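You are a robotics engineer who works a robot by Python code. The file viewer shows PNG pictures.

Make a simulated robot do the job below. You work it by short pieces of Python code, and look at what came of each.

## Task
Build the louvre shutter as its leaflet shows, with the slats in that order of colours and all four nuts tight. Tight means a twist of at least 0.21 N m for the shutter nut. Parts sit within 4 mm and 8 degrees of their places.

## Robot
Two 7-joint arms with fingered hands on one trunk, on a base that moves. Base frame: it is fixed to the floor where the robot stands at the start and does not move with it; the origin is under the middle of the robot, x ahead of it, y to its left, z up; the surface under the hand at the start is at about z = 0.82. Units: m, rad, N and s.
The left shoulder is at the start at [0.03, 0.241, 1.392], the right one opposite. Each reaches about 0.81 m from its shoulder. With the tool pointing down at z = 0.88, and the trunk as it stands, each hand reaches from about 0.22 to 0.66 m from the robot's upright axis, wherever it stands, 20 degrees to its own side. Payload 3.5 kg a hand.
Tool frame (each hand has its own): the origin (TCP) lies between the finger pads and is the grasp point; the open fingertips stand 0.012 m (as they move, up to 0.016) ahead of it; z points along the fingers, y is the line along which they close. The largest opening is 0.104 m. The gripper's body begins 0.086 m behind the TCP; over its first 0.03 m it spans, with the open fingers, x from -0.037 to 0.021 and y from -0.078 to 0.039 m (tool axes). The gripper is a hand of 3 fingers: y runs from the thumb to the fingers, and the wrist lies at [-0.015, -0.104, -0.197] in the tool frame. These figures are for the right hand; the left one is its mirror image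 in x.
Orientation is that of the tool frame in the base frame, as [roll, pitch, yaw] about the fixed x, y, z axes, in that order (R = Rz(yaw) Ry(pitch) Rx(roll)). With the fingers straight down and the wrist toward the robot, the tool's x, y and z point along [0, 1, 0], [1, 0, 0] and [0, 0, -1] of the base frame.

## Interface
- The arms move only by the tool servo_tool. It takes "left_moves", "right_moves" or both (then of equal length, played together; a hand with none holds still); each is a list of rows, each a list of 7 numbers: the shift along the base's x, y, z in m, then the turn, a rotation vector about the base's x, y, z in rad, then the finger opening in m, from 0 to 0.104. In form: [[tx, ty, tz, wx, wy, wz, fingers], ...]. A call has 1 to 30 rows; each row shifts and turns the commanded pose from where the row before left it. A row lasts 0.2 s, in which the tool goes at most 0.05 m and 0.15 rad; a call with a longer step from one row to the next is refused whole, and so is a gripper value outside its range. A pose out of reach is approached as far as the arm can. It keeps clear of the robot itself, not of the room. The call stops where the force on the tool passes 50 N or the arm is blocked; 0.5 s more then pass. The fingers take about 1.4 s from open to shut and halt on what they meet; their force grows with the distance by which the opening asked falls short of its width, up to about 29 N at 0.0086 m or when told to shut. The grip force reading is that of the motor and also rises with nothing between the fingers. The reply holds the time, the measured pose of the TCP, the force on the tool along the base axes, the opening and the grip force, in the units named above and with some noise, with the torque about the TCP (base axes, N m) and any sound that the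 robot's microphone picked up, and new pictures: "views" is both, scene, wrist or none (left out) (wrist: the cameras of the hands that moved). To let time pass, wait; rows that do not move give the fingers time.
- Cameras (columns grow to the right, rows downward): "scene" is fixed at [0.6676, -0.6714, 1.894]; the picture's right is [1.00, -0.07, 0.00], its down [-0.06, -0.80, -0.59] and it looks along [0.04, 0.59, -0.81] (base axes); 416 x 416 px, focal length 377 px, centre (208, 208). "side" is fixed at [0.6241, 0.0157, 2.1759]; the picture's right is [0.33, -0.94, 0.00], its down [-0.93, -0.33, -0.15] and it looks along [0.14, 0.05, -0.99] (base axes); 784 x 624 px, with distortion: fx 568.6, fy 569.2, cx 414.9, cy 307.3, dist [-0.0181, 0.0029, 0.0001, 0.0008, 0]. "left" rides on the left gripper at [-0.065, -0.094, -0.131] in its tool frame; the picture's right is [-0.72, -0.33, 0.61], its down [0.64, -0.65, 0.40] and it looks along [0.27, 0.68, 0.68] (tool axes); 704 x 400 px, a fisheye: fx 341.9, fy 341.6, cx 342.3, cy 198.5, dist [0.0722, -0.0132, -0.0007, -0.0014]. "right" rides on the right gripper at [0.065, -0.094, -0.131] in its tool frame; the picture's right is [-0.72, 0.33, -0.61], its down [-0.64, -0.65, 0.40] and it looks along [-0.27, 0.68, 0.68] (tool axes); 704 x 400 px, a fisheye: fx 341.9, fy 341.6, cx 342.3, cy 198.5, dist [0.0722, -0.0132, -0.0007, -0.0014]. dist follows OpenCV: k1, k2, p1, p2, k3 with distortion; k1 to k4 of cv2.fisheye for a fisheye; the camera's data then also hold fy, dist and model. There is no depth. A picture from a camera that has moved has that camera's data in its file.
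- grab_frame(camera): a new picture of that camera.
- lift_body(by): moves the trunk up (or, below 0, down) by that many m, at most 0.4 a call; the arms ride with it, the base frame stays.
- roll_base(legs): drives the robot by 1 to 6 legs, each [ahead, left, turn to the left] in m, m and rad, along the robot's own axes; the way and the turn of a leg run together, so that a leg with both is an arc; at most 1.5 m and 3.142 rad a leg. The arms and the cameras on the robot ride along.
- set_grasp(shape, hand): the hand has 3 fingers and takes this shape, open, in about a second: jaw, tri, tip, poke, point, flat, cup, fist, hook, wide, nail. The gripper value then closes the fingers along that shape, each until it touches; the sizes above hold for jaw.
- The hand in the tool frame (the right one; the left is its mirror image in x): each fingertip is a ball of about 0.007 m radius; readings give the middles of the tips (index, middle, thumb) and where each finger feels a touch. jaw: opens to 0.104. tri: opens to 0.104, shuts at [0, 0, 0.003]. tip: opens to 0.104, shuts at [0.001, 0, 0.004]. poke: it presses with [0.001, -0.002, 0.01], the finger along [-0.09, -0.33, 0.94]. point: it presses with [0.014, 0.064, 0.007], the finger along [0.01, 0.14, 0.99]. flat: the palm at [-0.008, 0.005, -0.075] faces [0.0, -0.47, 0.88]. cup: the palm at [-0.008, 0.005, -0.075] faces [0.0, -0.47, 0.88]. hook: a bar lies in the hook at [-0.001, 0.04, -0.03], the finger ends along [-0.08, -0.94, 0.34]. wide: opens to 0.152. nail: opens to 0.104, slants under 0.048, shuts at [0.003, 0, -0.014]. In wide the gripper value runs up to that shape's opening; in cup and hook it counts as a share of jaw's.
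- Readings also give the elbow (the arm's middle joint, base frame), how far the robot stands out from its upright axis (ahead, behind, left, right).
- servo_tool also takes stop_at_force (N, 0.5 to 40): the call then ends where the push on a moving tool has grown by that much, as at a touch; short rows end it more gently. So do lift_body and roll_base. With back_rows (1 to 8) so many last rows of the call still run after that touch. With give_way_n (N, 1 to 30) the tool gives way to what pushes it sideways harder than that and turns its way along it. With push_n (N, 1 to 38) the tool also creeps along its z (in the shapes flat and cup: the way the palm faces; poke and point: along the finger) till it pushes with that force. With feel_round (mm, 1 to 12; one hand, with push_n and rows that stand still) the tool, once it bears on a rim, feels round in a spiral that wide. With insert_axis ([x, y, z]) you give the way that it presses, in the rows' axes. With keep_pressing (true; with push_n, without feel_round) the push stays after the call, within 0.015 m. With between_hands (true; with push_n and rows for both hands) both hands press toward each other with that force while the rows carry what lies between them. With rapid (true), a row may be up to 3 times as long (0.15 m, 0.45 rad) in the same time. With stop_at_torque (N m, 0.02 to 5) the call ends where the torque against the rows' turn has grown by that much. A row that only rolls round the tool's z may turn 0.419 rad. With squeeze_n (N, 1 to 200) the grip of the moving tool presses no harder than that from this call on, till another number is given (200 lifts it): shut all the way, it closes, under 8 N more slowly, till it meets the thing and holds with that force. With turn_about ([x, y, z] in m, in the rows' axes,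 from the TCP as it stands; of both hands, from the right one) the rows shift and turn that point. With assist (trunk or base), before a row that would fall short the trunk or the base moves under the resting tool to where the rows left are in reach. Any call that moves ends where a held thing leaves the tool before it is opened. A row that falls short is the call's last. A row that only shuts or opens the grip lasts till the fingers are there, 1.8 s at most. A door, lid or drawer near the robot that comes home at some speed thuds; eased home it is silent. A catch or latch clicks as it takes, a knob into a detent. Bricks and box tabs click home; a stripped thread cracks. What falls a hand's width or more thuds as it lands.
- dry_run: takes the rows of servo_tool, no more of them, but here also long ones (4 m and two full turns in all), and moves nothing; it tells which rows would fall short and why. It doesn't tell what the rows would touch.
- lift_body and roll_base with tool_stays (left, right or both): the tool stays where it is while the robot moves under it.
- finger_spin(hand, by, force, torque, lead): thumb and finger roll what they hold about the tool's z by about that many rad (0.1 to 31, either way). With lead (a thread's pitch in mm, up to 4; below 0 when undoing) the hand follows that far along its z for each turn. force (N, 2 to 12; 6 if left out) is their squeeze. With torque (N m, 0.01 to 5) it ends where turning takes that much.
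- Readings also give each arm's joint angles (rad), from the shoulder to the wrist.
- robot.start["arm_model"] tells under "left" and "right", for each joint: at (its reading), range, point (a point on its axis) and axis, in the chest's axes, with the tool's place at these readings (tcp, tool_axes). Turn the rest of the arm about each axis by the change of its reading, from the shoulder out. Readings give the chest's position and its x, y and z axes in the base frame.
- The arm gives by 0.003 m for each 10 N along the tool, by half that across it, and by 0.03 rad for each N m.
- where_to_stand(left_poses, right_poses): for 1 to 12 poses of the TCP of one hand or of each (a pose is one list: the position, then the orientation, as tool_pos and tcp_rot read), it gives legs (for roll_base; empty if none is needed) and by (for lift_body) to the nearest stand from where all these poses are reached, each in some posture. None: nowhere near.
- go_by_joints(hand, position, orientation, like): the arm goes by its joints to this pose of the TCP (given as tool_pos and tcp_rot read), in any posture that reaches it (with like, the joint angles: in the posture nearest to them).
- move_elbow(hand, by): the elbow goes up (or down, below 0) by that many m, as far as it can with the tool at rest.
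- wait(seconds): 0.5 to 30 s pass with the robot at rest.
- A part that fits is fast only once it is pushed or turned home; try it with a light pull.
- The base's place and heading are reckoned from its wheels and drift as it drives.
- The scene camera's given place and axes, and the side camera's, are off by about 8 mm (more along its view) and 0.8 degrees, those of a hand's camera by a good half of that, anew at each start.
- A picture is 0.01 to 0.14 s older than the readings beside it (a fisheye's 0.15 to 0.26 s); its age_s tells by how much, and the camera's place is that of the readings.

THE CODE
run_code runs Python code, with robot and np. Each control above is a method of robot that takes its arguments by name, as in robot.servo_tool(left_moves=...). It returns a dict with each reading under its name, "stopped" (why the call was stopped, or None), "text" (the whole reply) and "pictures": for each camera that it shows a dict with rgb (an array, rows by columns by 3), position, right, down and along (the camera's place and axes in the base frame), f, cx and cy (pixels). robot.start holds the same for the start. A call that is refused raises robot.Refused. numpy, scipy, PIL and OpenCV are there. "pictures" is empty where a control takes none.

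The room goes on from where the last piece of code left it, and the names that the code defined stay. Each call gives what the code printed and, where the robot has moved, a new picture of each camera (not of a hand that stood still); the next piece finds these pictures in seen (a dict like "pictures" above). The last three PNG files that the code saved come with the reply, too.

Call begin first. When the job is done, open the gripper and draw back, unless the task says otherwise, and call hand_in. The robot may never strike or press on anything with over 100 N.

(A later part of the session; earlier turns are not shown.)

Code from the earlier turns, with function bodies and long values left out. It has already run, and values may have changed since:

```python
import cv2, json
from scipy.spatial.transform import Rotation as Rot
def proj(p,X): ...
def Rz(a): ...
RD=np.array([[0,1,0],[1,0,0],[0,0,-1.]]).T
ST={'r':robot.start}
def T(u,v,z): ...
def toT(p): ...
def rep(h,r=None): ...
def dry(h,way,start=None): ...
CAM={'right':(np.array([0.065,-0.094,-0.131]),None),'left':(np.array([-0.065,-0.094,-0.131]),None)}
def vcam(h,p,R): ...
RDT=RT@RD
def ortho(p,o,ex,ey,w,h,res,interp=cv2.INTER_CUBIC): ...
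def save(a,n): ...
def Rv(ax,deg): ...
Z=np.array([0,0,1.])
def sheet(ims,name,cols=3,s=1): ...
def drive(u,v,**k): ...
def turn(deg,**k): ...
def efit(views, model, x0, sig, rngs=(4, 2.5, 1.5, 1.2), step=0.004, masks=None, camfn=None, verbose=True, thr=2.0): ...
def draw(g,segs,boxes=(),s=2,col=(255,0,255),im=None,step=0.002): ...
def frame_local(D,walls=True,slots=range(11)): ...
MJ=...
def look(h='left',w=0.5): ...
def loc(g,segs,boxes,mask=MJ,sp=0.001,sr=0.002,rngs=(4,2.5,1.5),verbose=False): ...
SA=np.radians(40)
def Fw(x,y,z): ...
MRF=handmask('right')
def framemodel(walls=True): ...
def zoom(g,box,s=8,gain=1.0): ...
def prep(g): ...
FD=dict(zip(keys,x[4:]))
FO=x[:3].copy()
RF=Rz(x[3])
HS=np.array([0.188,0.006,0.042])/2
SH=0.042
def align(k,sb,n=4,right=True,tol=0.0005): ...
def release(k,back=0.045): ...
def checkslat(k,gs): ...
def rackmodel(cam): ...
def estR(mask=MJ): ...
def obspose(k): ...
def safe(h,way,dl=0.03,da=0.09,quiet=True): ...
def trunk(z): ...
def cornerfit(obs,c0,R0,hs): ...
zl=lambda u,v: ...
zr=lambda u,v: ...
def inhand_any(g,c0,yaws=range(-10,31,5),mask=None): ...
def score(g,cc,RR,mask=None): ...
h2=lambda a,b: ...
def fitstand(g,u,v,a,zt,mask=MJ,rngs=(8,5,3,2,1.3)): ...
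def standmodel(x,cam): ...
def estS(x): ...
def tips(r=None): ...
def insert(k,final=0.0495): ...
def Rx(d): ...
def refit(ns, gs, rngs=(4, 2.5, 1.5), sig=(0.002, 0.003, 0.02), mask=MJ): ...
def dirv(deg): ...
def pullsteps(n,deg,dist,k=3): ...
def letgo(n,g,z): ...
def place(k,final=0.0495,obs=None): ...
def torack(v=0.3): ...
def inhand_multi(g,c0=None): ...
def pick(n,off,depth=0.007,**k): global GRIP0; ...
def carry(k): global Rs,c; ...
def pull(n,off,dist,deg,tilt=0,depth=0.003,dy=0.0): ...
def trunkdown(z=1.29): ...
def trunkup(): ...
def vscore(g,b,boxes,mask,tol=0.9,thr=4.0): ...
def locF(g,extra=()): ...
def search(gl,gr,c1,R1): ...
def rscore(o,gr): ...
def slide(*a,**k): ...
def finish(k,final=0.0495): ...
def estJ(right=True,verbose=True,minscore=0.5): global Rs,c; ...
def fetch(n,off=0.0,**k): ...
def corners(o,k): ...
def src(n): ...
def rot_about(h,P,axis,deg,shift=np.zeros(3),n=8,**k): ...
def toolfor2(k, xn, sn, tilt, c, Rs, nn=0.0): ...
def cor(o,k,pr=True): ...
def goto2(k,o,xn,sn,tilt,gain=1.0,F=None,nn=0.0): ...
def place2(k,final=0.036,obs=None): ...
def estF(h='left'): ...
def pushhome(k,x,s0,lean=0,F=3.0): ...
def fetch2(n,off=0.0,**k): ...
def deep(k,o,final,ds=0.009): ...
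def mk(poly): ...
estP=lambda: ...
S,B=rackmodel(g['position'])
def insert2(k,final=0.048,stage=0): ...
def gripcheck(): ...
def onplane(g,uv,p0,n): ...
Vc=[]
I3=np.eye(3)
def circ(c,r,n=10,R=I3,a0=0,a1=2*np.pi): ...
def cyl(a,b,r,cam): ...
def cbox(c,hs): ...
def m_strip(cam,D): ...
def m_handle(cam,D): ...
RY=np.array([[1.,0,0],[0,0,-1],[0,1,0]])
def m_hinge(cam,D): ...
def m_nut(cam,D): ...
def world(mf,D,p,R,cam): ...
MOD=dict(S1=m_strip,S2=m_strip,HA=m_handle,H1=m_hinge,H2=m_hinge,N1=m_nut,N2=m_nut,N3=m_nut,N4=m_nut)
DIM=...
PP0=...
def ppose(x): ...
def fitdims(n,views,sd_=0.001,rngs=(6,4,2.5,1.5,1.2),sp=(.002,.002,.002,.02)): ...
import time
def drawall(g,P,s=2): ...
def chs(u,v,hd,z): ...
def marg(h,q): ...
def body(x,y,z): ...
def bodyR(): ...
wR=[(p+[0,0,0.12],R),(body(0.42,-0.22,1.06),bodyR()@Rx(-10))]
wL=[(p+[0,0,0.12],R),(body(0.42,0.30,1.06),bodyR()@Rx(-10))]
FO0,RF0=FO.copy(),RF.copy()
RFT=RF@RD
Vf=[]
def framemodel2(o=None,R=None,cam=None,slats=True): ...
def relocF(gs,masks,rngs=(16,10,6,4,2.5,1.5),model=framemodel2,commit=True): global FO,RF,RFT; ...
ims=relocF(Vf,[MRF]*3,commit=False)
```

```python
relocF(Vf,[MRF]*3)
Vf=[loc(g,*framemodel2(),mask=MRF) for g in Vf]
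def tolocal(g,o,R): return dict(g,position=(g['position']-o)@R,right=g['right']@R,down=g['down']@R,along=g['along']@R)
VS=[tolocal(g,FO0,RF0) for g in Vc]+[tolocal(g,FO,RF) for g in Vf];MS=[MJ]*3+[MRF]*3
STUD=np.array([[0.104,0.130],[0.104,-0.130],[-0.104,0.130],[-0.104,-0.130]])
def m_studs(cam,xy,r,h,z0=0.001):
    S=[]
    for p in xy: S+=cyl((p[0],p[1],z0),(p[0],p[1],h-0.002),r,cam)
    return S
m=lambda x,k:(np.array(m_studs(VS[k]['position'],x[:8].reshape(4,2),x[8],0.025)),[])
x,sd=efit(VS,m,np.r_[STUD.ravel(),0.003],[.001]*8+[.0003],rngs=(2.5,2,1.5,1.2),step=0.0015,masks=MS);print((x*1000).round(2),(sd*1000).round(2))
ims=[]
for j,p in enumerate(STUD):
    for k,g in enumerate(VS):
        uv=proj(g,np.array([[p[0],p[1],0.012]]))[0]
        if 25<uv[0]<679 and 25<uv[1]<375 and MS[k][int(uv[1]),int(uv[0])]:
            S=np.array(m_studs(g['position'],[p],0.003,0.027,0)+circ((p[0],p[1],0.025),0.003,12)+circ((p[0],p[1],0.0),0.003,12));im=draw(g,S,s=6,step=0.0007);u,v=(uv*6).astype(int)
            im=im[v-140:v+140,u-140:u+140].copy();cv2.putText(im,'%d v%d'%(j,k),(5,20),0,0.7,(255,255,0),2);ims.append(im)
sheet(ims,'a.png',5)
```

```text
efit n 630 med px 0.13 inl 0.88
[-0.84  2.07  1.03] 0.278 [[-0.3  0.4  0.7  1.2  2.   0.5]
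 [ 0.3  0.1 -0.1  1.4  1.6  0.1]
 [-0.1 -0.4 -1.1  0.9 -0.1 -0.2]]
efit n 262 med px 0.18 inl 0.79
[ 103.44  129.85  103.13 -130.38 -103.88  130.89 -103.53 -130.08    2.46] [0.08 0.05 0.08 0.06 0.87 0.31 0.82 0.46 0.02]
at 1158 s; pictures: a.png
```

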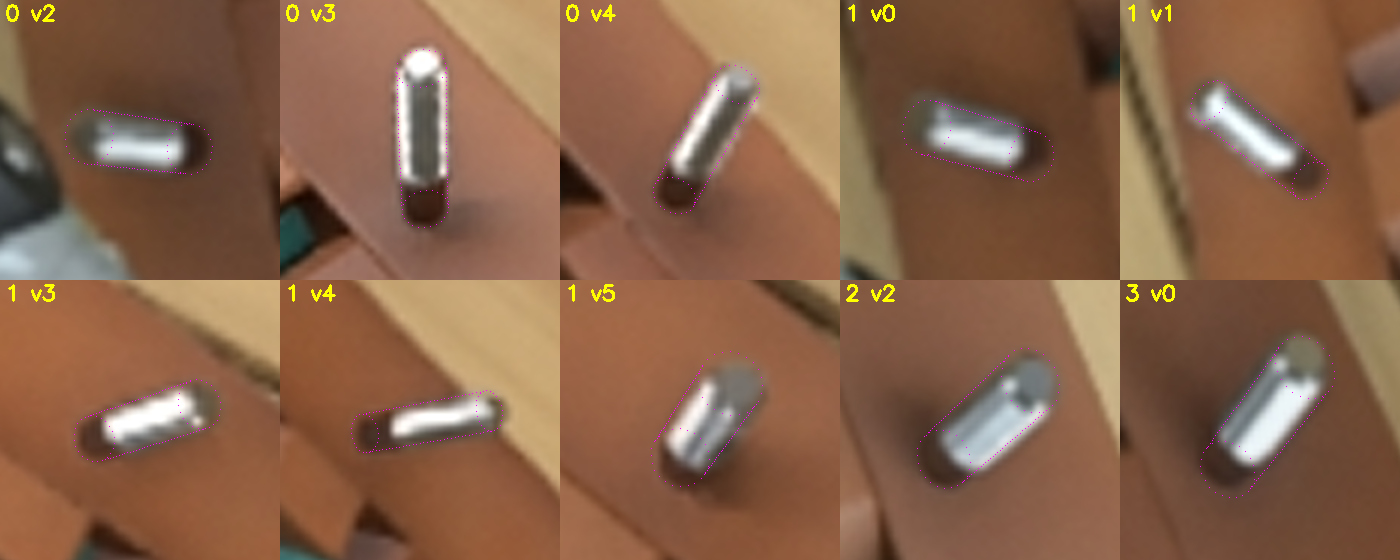

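```python
STUD=np.array([[0.1036,0.130],[0.1036,-0.130],[-0.1036,0.130],[-0.1036,-0.130]])
Vt=[]
safe('right',[(T(0.66,-0.15,0.98),Rv(Z,-15)@RDT)])
for P,R in ((T(0.70,-0.30,0.94),Rv(Z,-15)@RDT),(T(0.74,-0.36,0.94),Rv(Z,-20)@RDT@Rx(-10)),(T(0.68,-0.46,0.94),Rv(Z,-30)@RDT),(T(0.64,-0.50,0.95),Rv(Z,-50)@RDT@Rx(-10)),(T(0.60,-0.40,0.94),Rv(Z,-30)@RDT@Rx(-15)),(T(0.62,-0.30,0.92),Rv(Z,-5)@RDT@Rx(-10))):
    t=dry('right',[(P,R)])
    if 'every row' not in t: print(t[:160]);continue
    safe('right',[(P,R)]);Vt.append(look('right'));print(ST['r']['right_elbow'])
sheet([drawall(g,PP0) for g in Vt],'a.png',2,0.55)
```

```text
[0.3763, -0.1699, 1.1]
[0.3902, -0.1589, 1.0946]
[0.3991, -0.1864, 1.1288]
[0.3582, -0.1731, 1.1022]
[0.2592, -0.165, 1.0912]
[0.2667, -0.1994, 1.1253]
at 1171 s; pictures: scene, right, side, a.png
```

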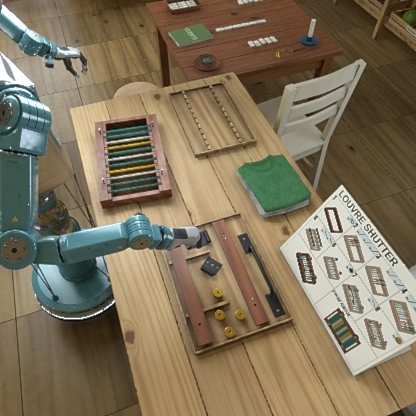

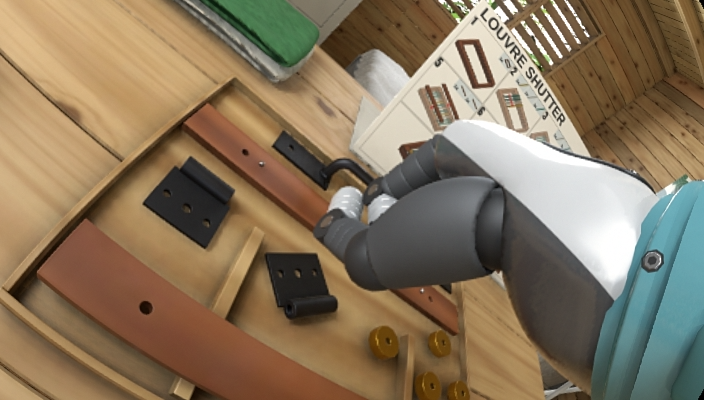

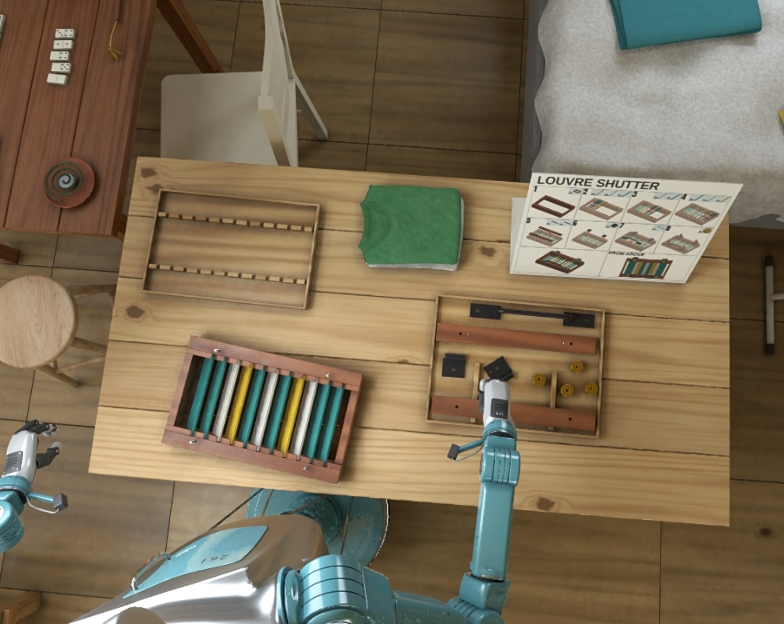

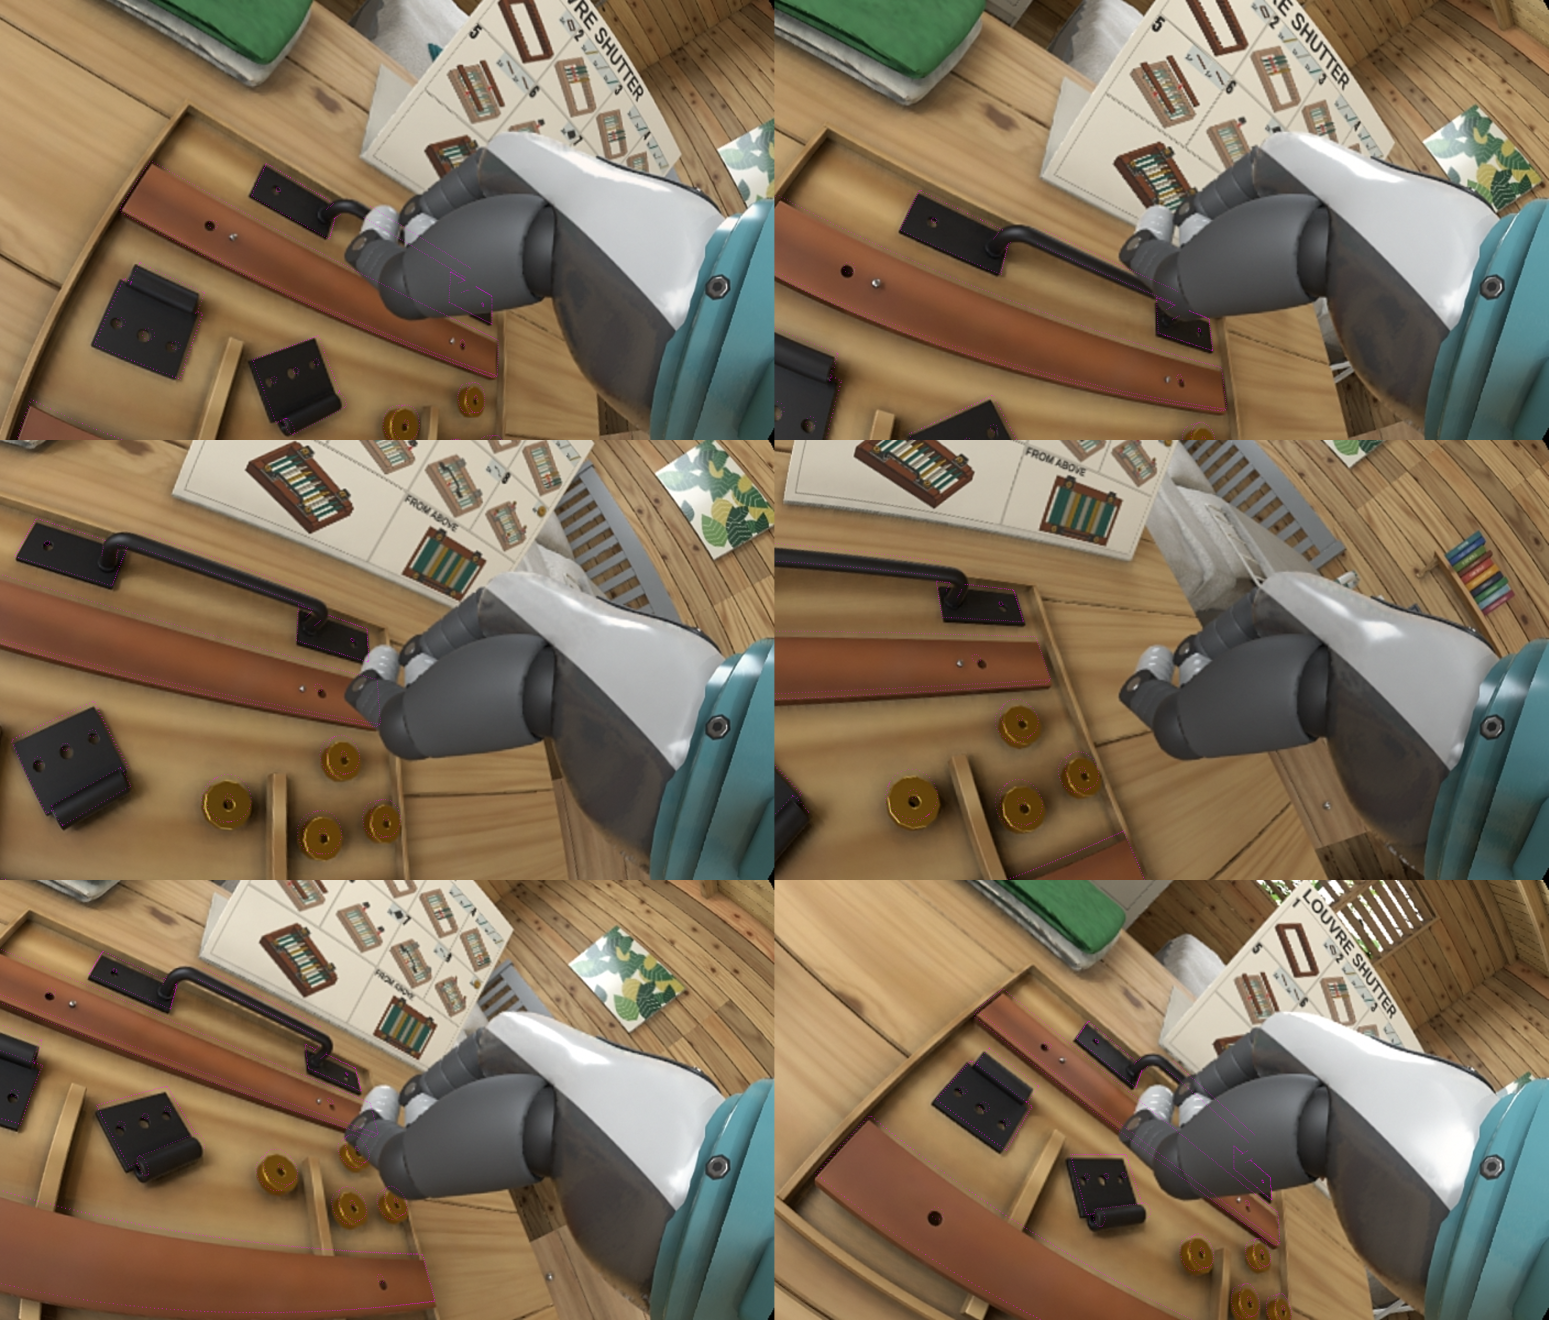

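```python
import functools
DIM0=dict(S=np.array([0.373,0.042,0.006,0.130,0.0035]),HA=np.array([0.146,0.073,0.035,0.003,0.130,0.0035,0.038,0.006,0.082]),H=np.array([-0.018,0.026,0.054,0.003,0.0037,0.018,0.003,0.030,0.009,0.007,0.044]),N=np.array([0.0143,0.012,0.0025]))
GRP=dict(S1='S',S2='S',HA='HA',H1='H',H2='H',N1='N',N2='N',N3='N',N4='N')
PP=dict(S1=[0.7466,-0.3595,0.8325,-0.013],S2=[0.5778,-0.3622,0.840,-0.028],HA=[0.8034,-0.3966,0.831,-0.015],H1=[0.6646,-0.2224,0.831,0.0],H2=[0.6755,-0.3217,0.831,np.radians(-143)],
 N1=[0.6578,-0.4193,0.831,0],N2=[0.6376,-0.4844,0.831,0],N3=[0.6937,-0.5039,0.831,0],N4=[0.6464,-0.5399,0.831,0])
def fitall(gs,masks,ns,dims=0.0007,rngs=(7,4,2.5,1.5,1.2),sv=(.0007,.002),sp=(.002,.002,.002,.02)):
    gk=sorted({GRP[n] for n in ns});off={};N=4*len(ns)
    for k in gk: off[k]=N;N+=len(DIM0[k])
    @functools.lru_cache(4000)
    def one(n,pose,D,k): return world(MOD[n],np.array(D),*ppose(pose),gs[k]['position'])
    def m(x,k):
        R=[one(n,tuple(x[4*i:4*i+4]),tuple(x[off[GRP[n]]:off[GRP[n]]+len(DIM0[GRP[n]])]),k) for i,n in enumerate(ns)]
        return np.concatenate([r[0] for r in R]),sum([r[1] for r in R],[])
    def cf(x,k): d=x[N+6*k:N+6*k+6];return dict(vcam(gs[k]['hand'],gs[k]['p']+d[:3],Rot.from_rotvec(d[3:]).as_matrix()@gs[k]['R']),rgb=gs[k]['rgb'],f32b=prep(gs[k]))
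    x0=np.r_[np.concatenate([PP[n] for n in ns]),np.concatenate([DIM0[k] for k in gk]),np.zeros(6*len(gs))]
    sig=np.r_[list(sp)*len(ns),[dims]*(N-4*len(ns)),([sv[0]]*3+[sv[1]]*3)*len(gs)]
    x,sd=efit(gs,m,x0,sig,rngs=rngs,step=0.003,masks=masks,camfn=cf)
    for i,n in enumerate(ns): PP[n]=list(x[4*i:4*i+4]);print(n,(x[4*i:4*i+3]*1000).round(1),np.degrees(x[4*i+3]).round(2))
    for k in gk:
        DIM0[k]=x[off[k]:off[k]+len(DIM0[k])]
        if dims>1e-5: print(k,(DIM0[k]*1000).round(2))
    for n in GRP: DIM[n]=DIM0[GRP[n]]
    print((x[N:].reshape(-1,6)*1000).round(1))
    return [dict(gs[k],**cf(x,k)) for k in range(len(gs))]
t0=time.time();Vt2=fitall(Vt,[MRF]*6,list(PP));print(time.time()-t0)
save(drawall(Vt2[0],PP,4)[400:,:1900],'a.png');save(drawall(Vt2[2],PP,4)[200:,:1600],'b.png')
```

```text
efit n 6406 med px 0.19 inl 0.87
S1 [ 744.9 -359.5  835.4] -1.13
S2 [ 574.8 -363.   845.6] -1.93
HA [ 802.6 -397.7  829.7] -1.27
H1 [ 663.6 -221.5  827.6] 0.01
H2 [ 673.2 -321.9  830.5] -143.8
N1 [ 653.9 -418.7  832.3] 0.0
N2 [ 633.2 -484.   832.3] 0.0
N3 [ 689.  -504.   832.3] -0.0
N4 [ 641.7 -539.2  832. ] 0.0
H [-18.56  25.91  55.1   -0.02   2.85  18.03   2.29  29.24   9.05   6.23  43.65]
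HA [147.23  72.85  36.1    0.18 130.17   1.14  33.74   5.6   82.29]
N [14.   10.59  2.62]
S [374.72  42.16   0.14 130.32   3.37]
[[ 0.3 -1.  -0.8 -0.9 -1.2 -0.4]
 [ 0.3  0.2 -0.5  1.2 -1.2 -0.4]
 [-0.   0.5  0.2  0.9 -0.9 -1.3]
 [ 1.   0.8  0.7  1.6  6.3  2.1]
 [ 0.6  0.6  0.1 -0.8 -2.5  0.4]
 [ 1.  -0.3 -0.7  0.1 -1.7  1.2]]
16.331645488739014
at 1171 s; pictures: a.png, b.png
```

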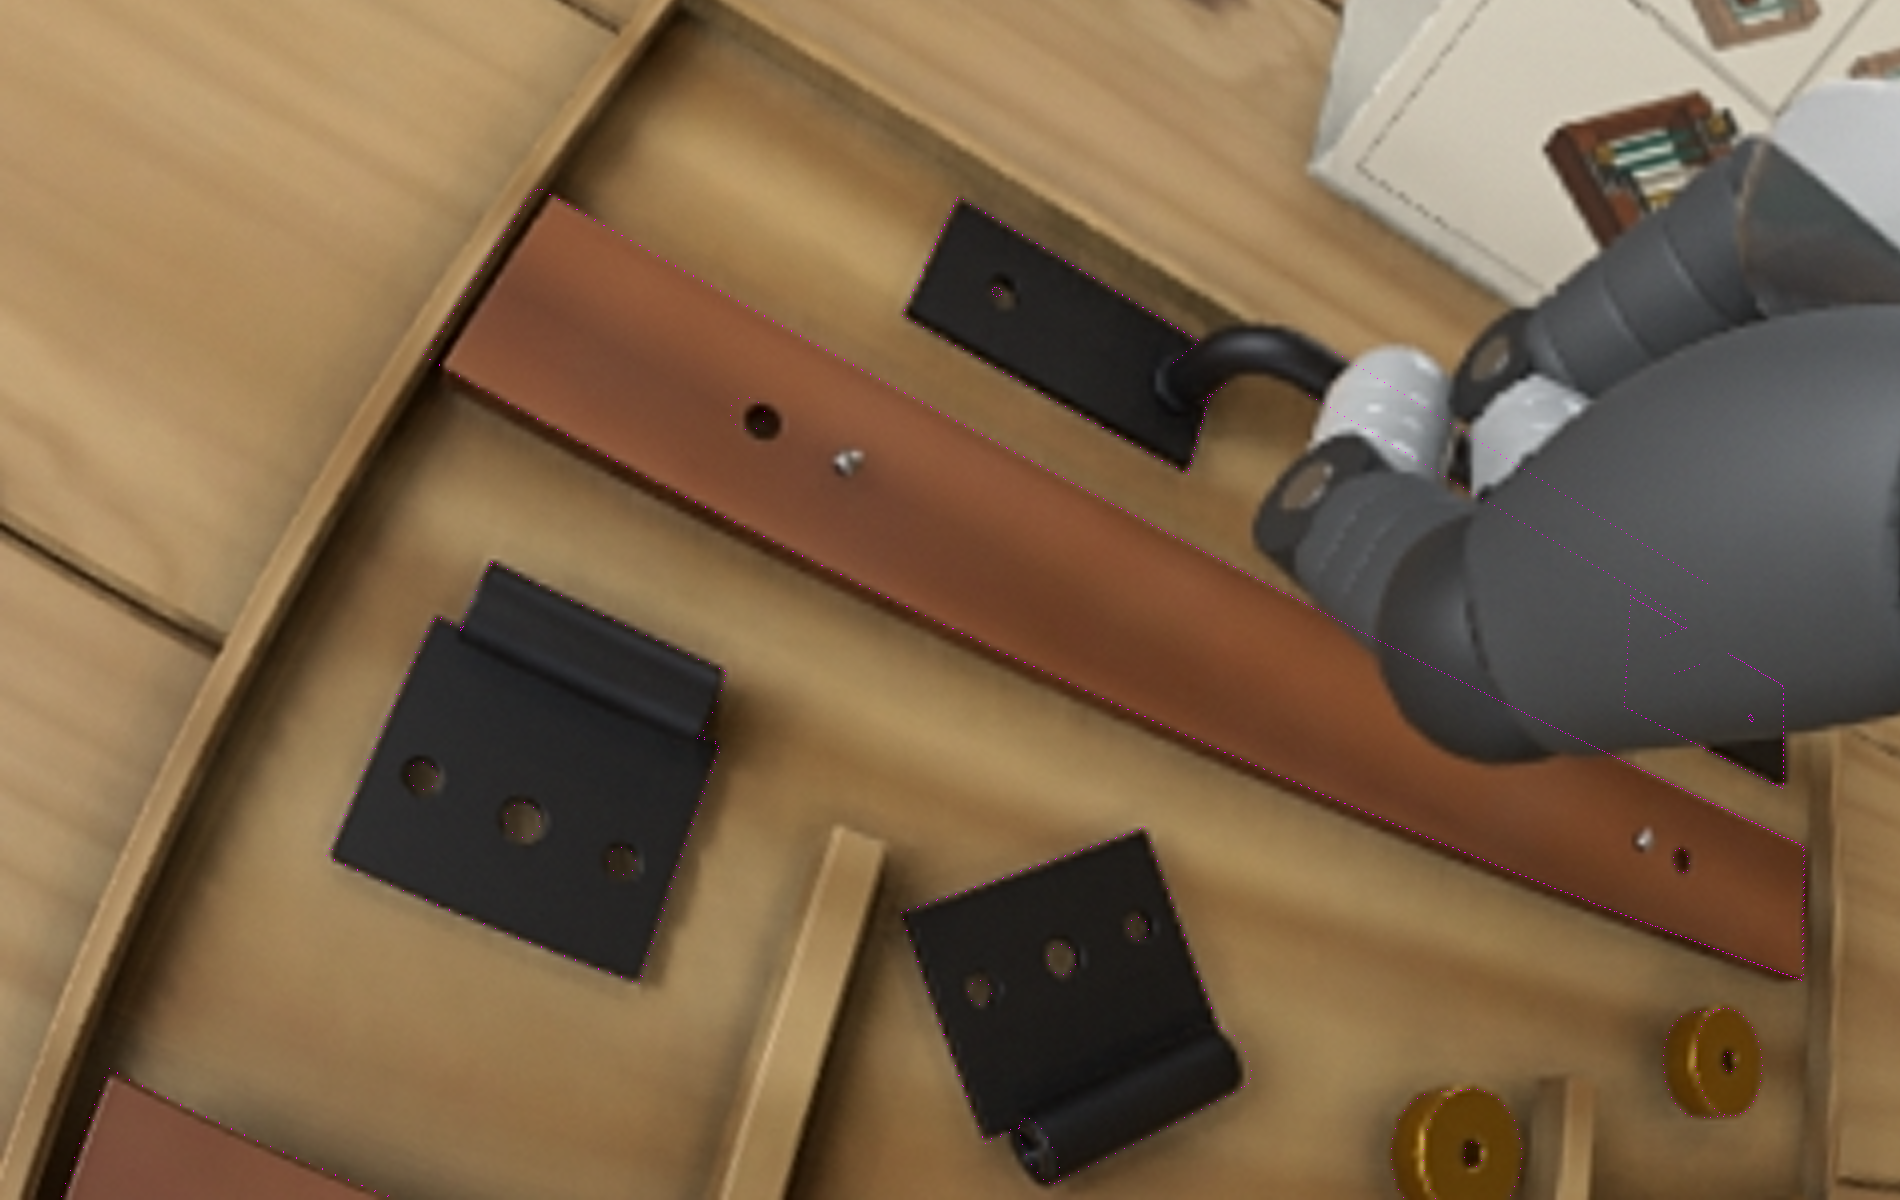

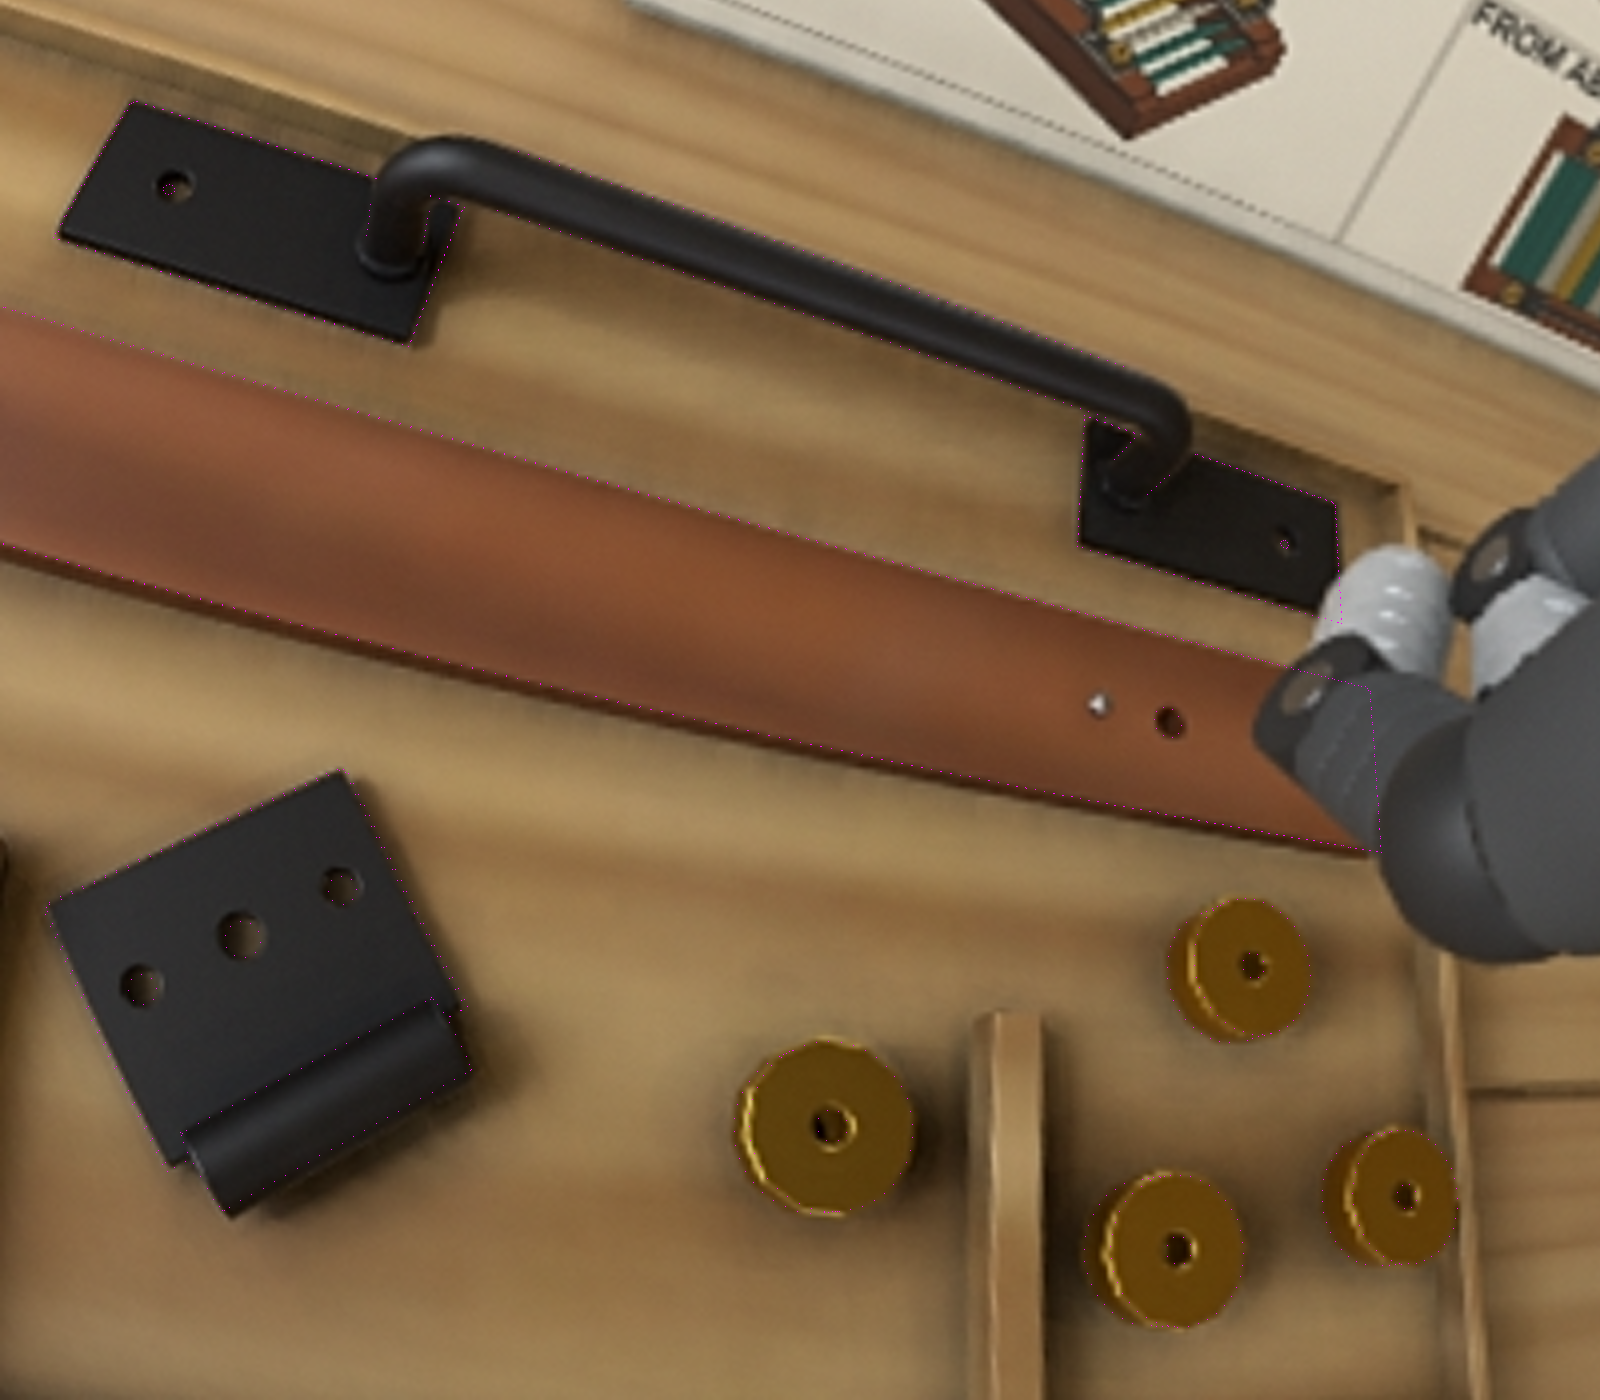

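```python
ims=[]
p,R=ppose(PP['S1'])
for k in (0,2,4,5):
    g=Vt2[k];o=p+R@np.array([-0.021,0.10,0]);o[2]=0.845
    im=ortho(g,o,-R[:,1],-Z,0.10,0.03,0.0001).copy()
    for z in range(815,846): cv2.line(im,(0,(845-z)*10),(20 if z%5 else 50,(845-z)*10),(255,255,0),1)
    prof=im[:,300:900].astype(float).mean((1,2));d=np.gradient(cv2.GaussianBlur(prof[:,None],(0,0),2)[:,0]);print(k,'down edge',845-d.argmin()/10,'up edge',845-d.argmax()/10)
    ims.append(im)
sheet(ims,'a.png',1)
g=Vt2[5];save(zoom(g,(350,310,490,400),10,1.3),'b.png')
g=Vt2[4];uv=proj(g,[T(0.654,-0.45,0.84)])[0].astype(int);save(zoom(g,(uv[0]-60,uv[1]-55,uv[0]+80,uv[1]+45),10,1.3),'c.png')
```

```text
0 down edge 835.8 up edge 828.5
2 down edge 835.7 up edge 828.2
4 down edge 835.6 up edge 828.2
5 down edge 835.4 up edge 828.0
at 1171 s; pictures: a.png, b.png, c.png
```

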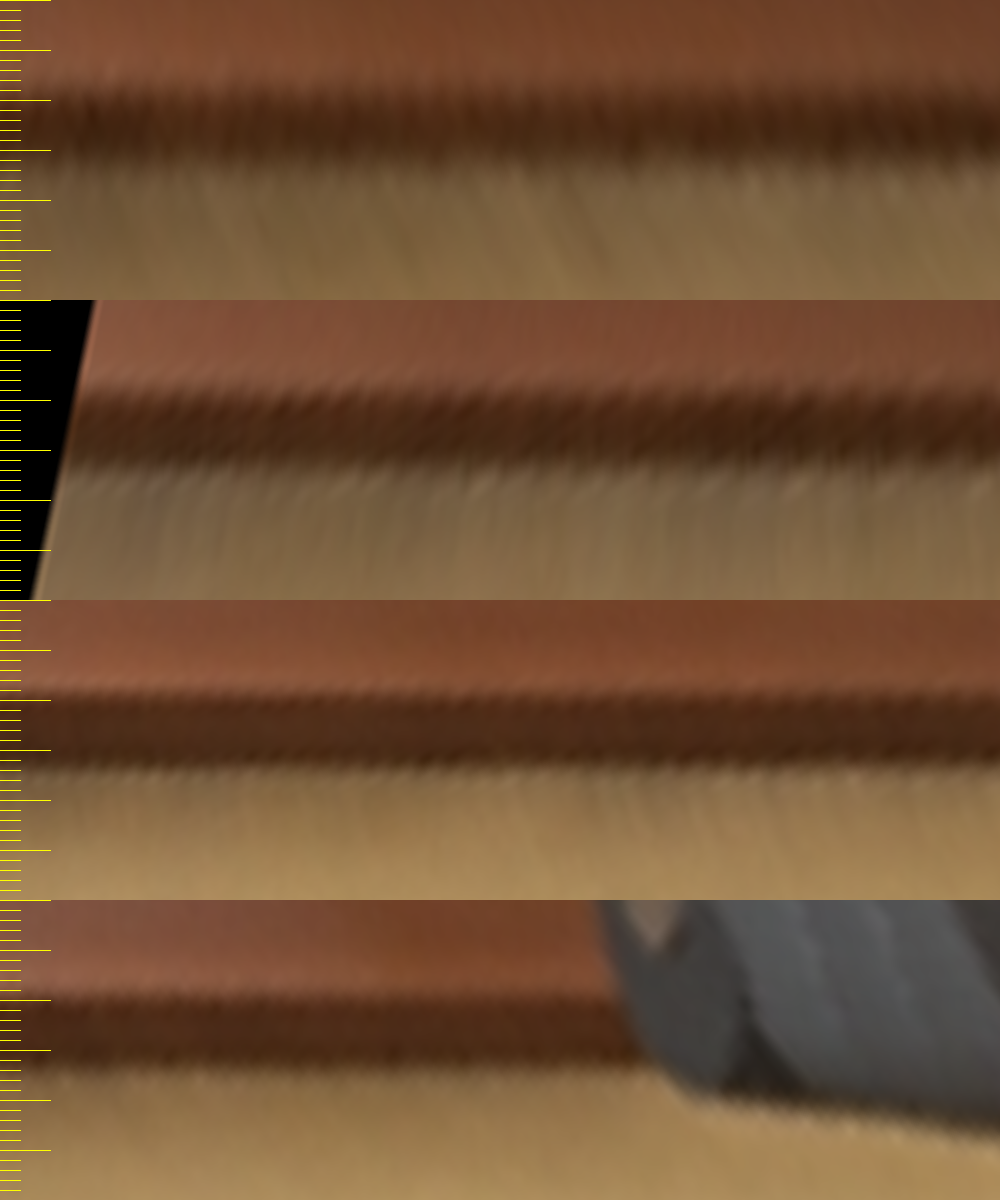

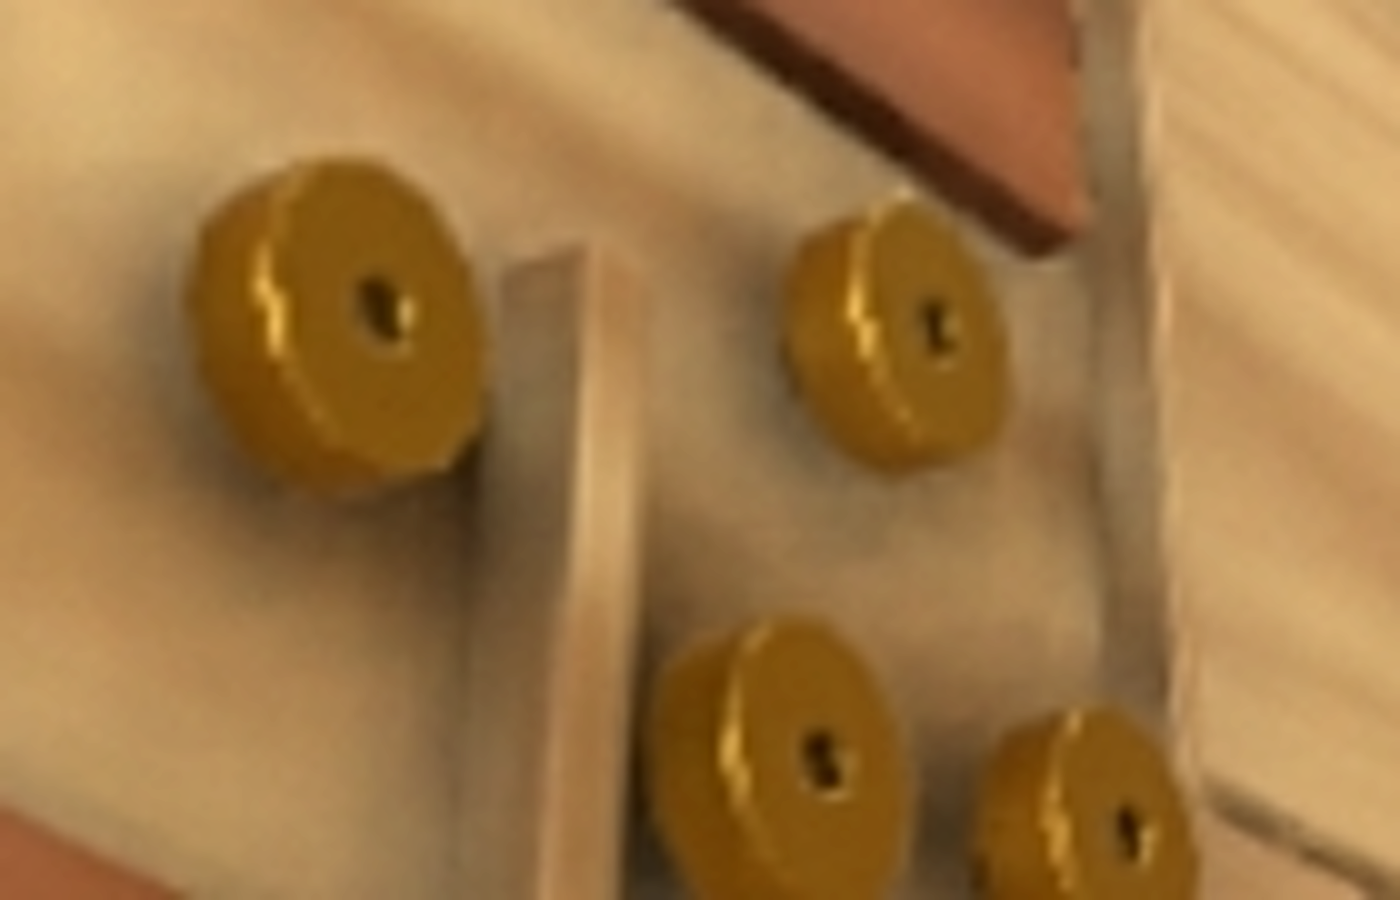

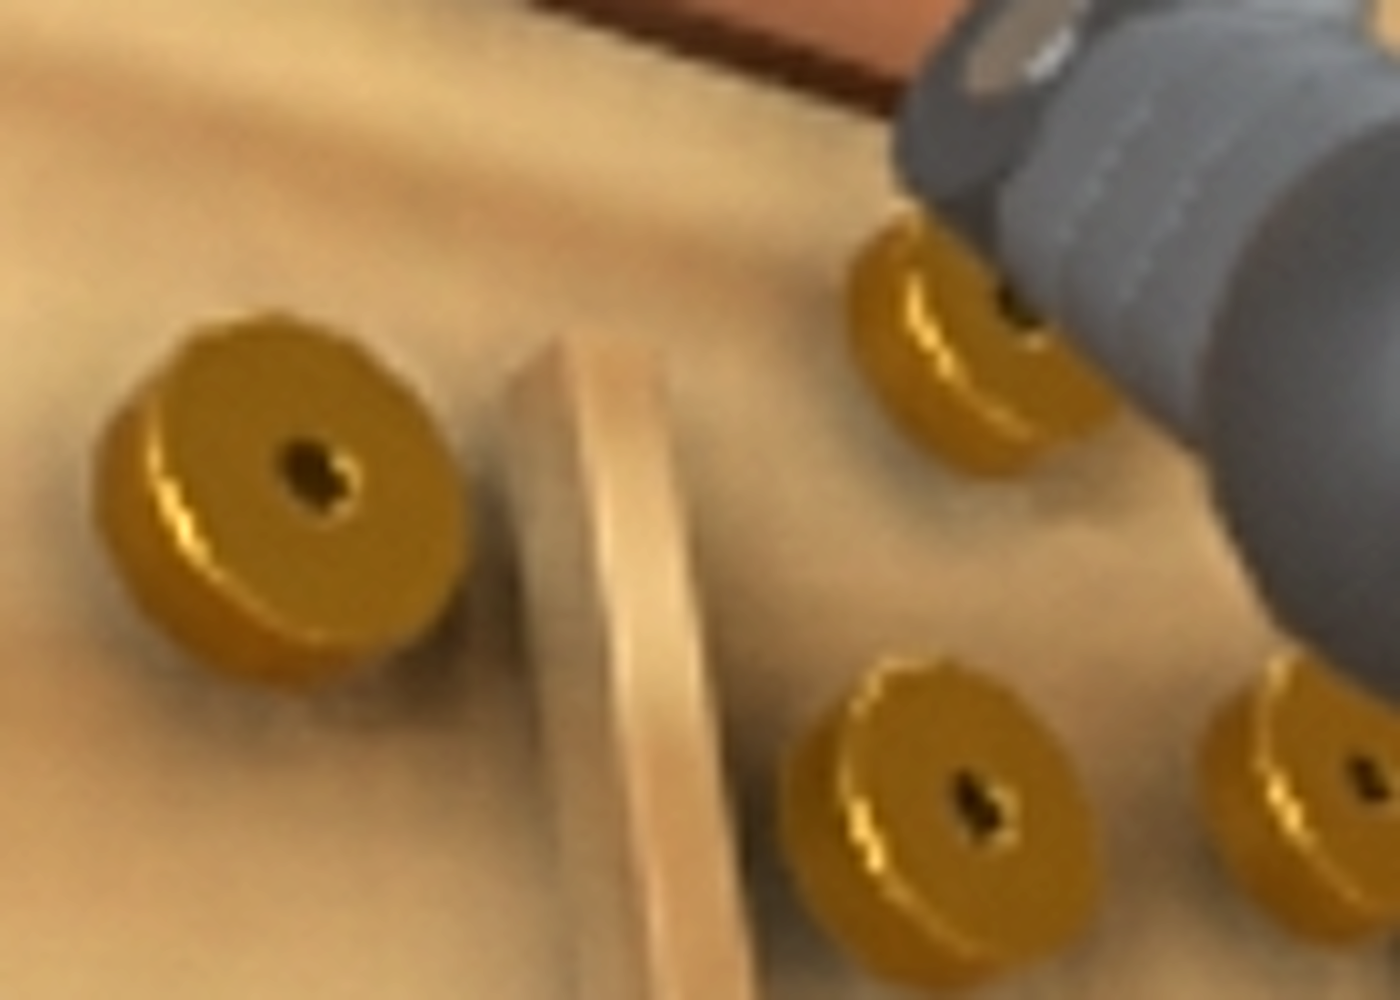

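```python
def silsegs(c,R,hs,r,cam):
    S=[];cl=(cam-c)@R;h=np.asarray(hs)-r
    for ax in range(3):
        o=[a for a in range(3) if a!=ax]
        for s1 in(-1,1):
            for s2 in(-1,1):
                e=np.array([s1*h[o[0]],s2*h[o[1]]]);v=(cl[o]-e)*[s1,s2]
                if ax==2: continue
                m=np.abs(v[::-1])/np.linalg.norm(v)
                e=e+r*m*[s1,s2];a=np.zeros(3);a[o]=e;b=a.copy();a[ax]=-h[ax];b[ax]=h[ax]
                if (v[0]>0)==(v[1]>0): a=a+[0,0,-10];b=b+[0,0,-10]   # not an outline: parked out of sight
                S.append((c+R@a,c+R@b))
    return S
def thru(p,r,Tk,cam):
    a=np.arctan2(cam[1]-p[1],cam[0]-p[0]);return circ((p[0],p[1],Tk),r,4,I3,a-1.15,a+1.15)+circ((p[0],p[1],0),r,4,I3,a+np.pi-1.15,a+np.pi+1.15)
def m_handle(cam,D):
    yo,yi,W,Tk,hy,hr,zb,rb,yp=D[:9];S=[];B=[]
    for s in(-1,1):
        b=cbox((0,s*(yo+yi)/2,Tk/2),(W/2,(yo-yi)/2,Tk/2));S+=silsegs(*b,0.0004,cam)+thru((0,s*hy),hr,Tk,cam);B.append((b[0]+[0,-s*0.012,0],I3,b[2]-[0.0002,0.0122,0.0002]))
        B.append(cbox((0,s*yp,zb/2),(rb*0.9,rb*0.9,zb/2)))
    S+=cyl((0,-yp+0.018,zb),(0,yp-0.018,zb),rb,cam);B.append(cbox((0,0,zb),(rb*0.72,yp,rb*0.72)))
    return S,B
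def m_hinge(cam,D):
    x0,x1,W,Tk,hr,sy,sr,kx,kz,kr,kl=D[:11]
    b=cbox(((x0+x1)/2,0,Tk/2),((x1-x0)/2,W/2,Tk/2));S=silsegs(*b,0.0004,cam)+thru((0,0),hr,Tk,cam)+thru((0,sy),sr,Tk,cam)+thru((0,-sy),sr,Tk,cam)
    S+=cyl((kx,-kl/2,kz),(kx,kl/2,kz),kr,cam)+circ((kx,kl/2,kz),kr,10,RY)+circ((kx,-kl/2,kz),kr,10,RY)
    R45=Rv([0,1,0],45)
    return S,[cbox((kx,0,kz),(kr*0.8,kl/2,kr*0.8)),(np.array([kx,0,kz]),R45,np.array([kr*0.8,kl/2,kr*0.8]))]
MOD.update(HA=m_handle,H1=m_hinge,H2=m_hinge)
DIM0.update(S=np.array([0.3747,0.042,0.008,0.130,0.0034]),HA=np.array([0.1472,0.0728,0.036,0.003,0.130,0.0034,0.036,0.0056,0.0823]),H=np.array([-0.018,0.026,0.054,0.003,0.0034,0.018,0.003,0.0292,0.009,0.0063,0.0437]))
PP['S1'][2]=0.8277;PP['S2'][2]=0.8377;PP['HA'][2]=0.8275;PP['H1'][2]=0.8275;PP['H2'][2]=0.8275
Vt3=[dict(g,p=g['position']-R_@CAM['right'][0],R=R_) for g in Vt2 for R_ in [np.array([g['right'],g['down'],g['along']]).T@CAM['right'][1]]]
Vt2=fitall(Vt3,[MRF]*6,list(PP),rngs=(2,1.5,1.2,1.2),sv=(.0003,.001),dims=0.0004)
save(drawall(Vt2[0],PP,4)[400:,:1900],'a.png');save(drawall(Vt2[5],PP,4)[200:,:1900],'b.png')
```

```text
efit n 4769 med px 0.13 inl 0.91
S1 [ 744.8 -359.6  827.8] -1.09
S2 [ 574.  -364.   839.7] -1.96
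HA [ 802.6 -397.7  828. ] -1.24
H1 [ 663.  -221.3  827.5] 0.1
H2 [ 673.4 -321.9  828.1] -143.86
N1 [ 654.  -418.6  832.4] 0.0
N2 [ 633.3 -484.   832.4] 0.0
N3 [ 689.  -504.1  832.4] -0.0
N4 [ 641.7 -539.1  832.1] 0.0
H [-18.    25.71  53.6    3.38   3.67  17.85   3.11  29.46   7.71   7.22  43.35]
HA [146.89  73.46  34.03   2.9  129.1    3.6   35.26   5.59  82.3 ]
N [13.99 10.64  2.73]
S [375.05  41.94   7.71 130.73   3.42]
[[-0.1  0.   0.1 -0.4 -0.   0.2]
 [ 0.1 -0.2  0.  -0.2  0.6  0.8]
 [ 0.1  0.3 -0.  -1.5  0.6 -0.2]
 [ 0.2 -0.2 -0.5 -1.1 -1.1 -1.2]
 [-0.2  0.1  0.2 -0.3  0.7  0.1]
 [-0.1  0.1  0.1 -0.4  0.7  0.1]]
at 1171 s; pictures: a.png, b.png
```

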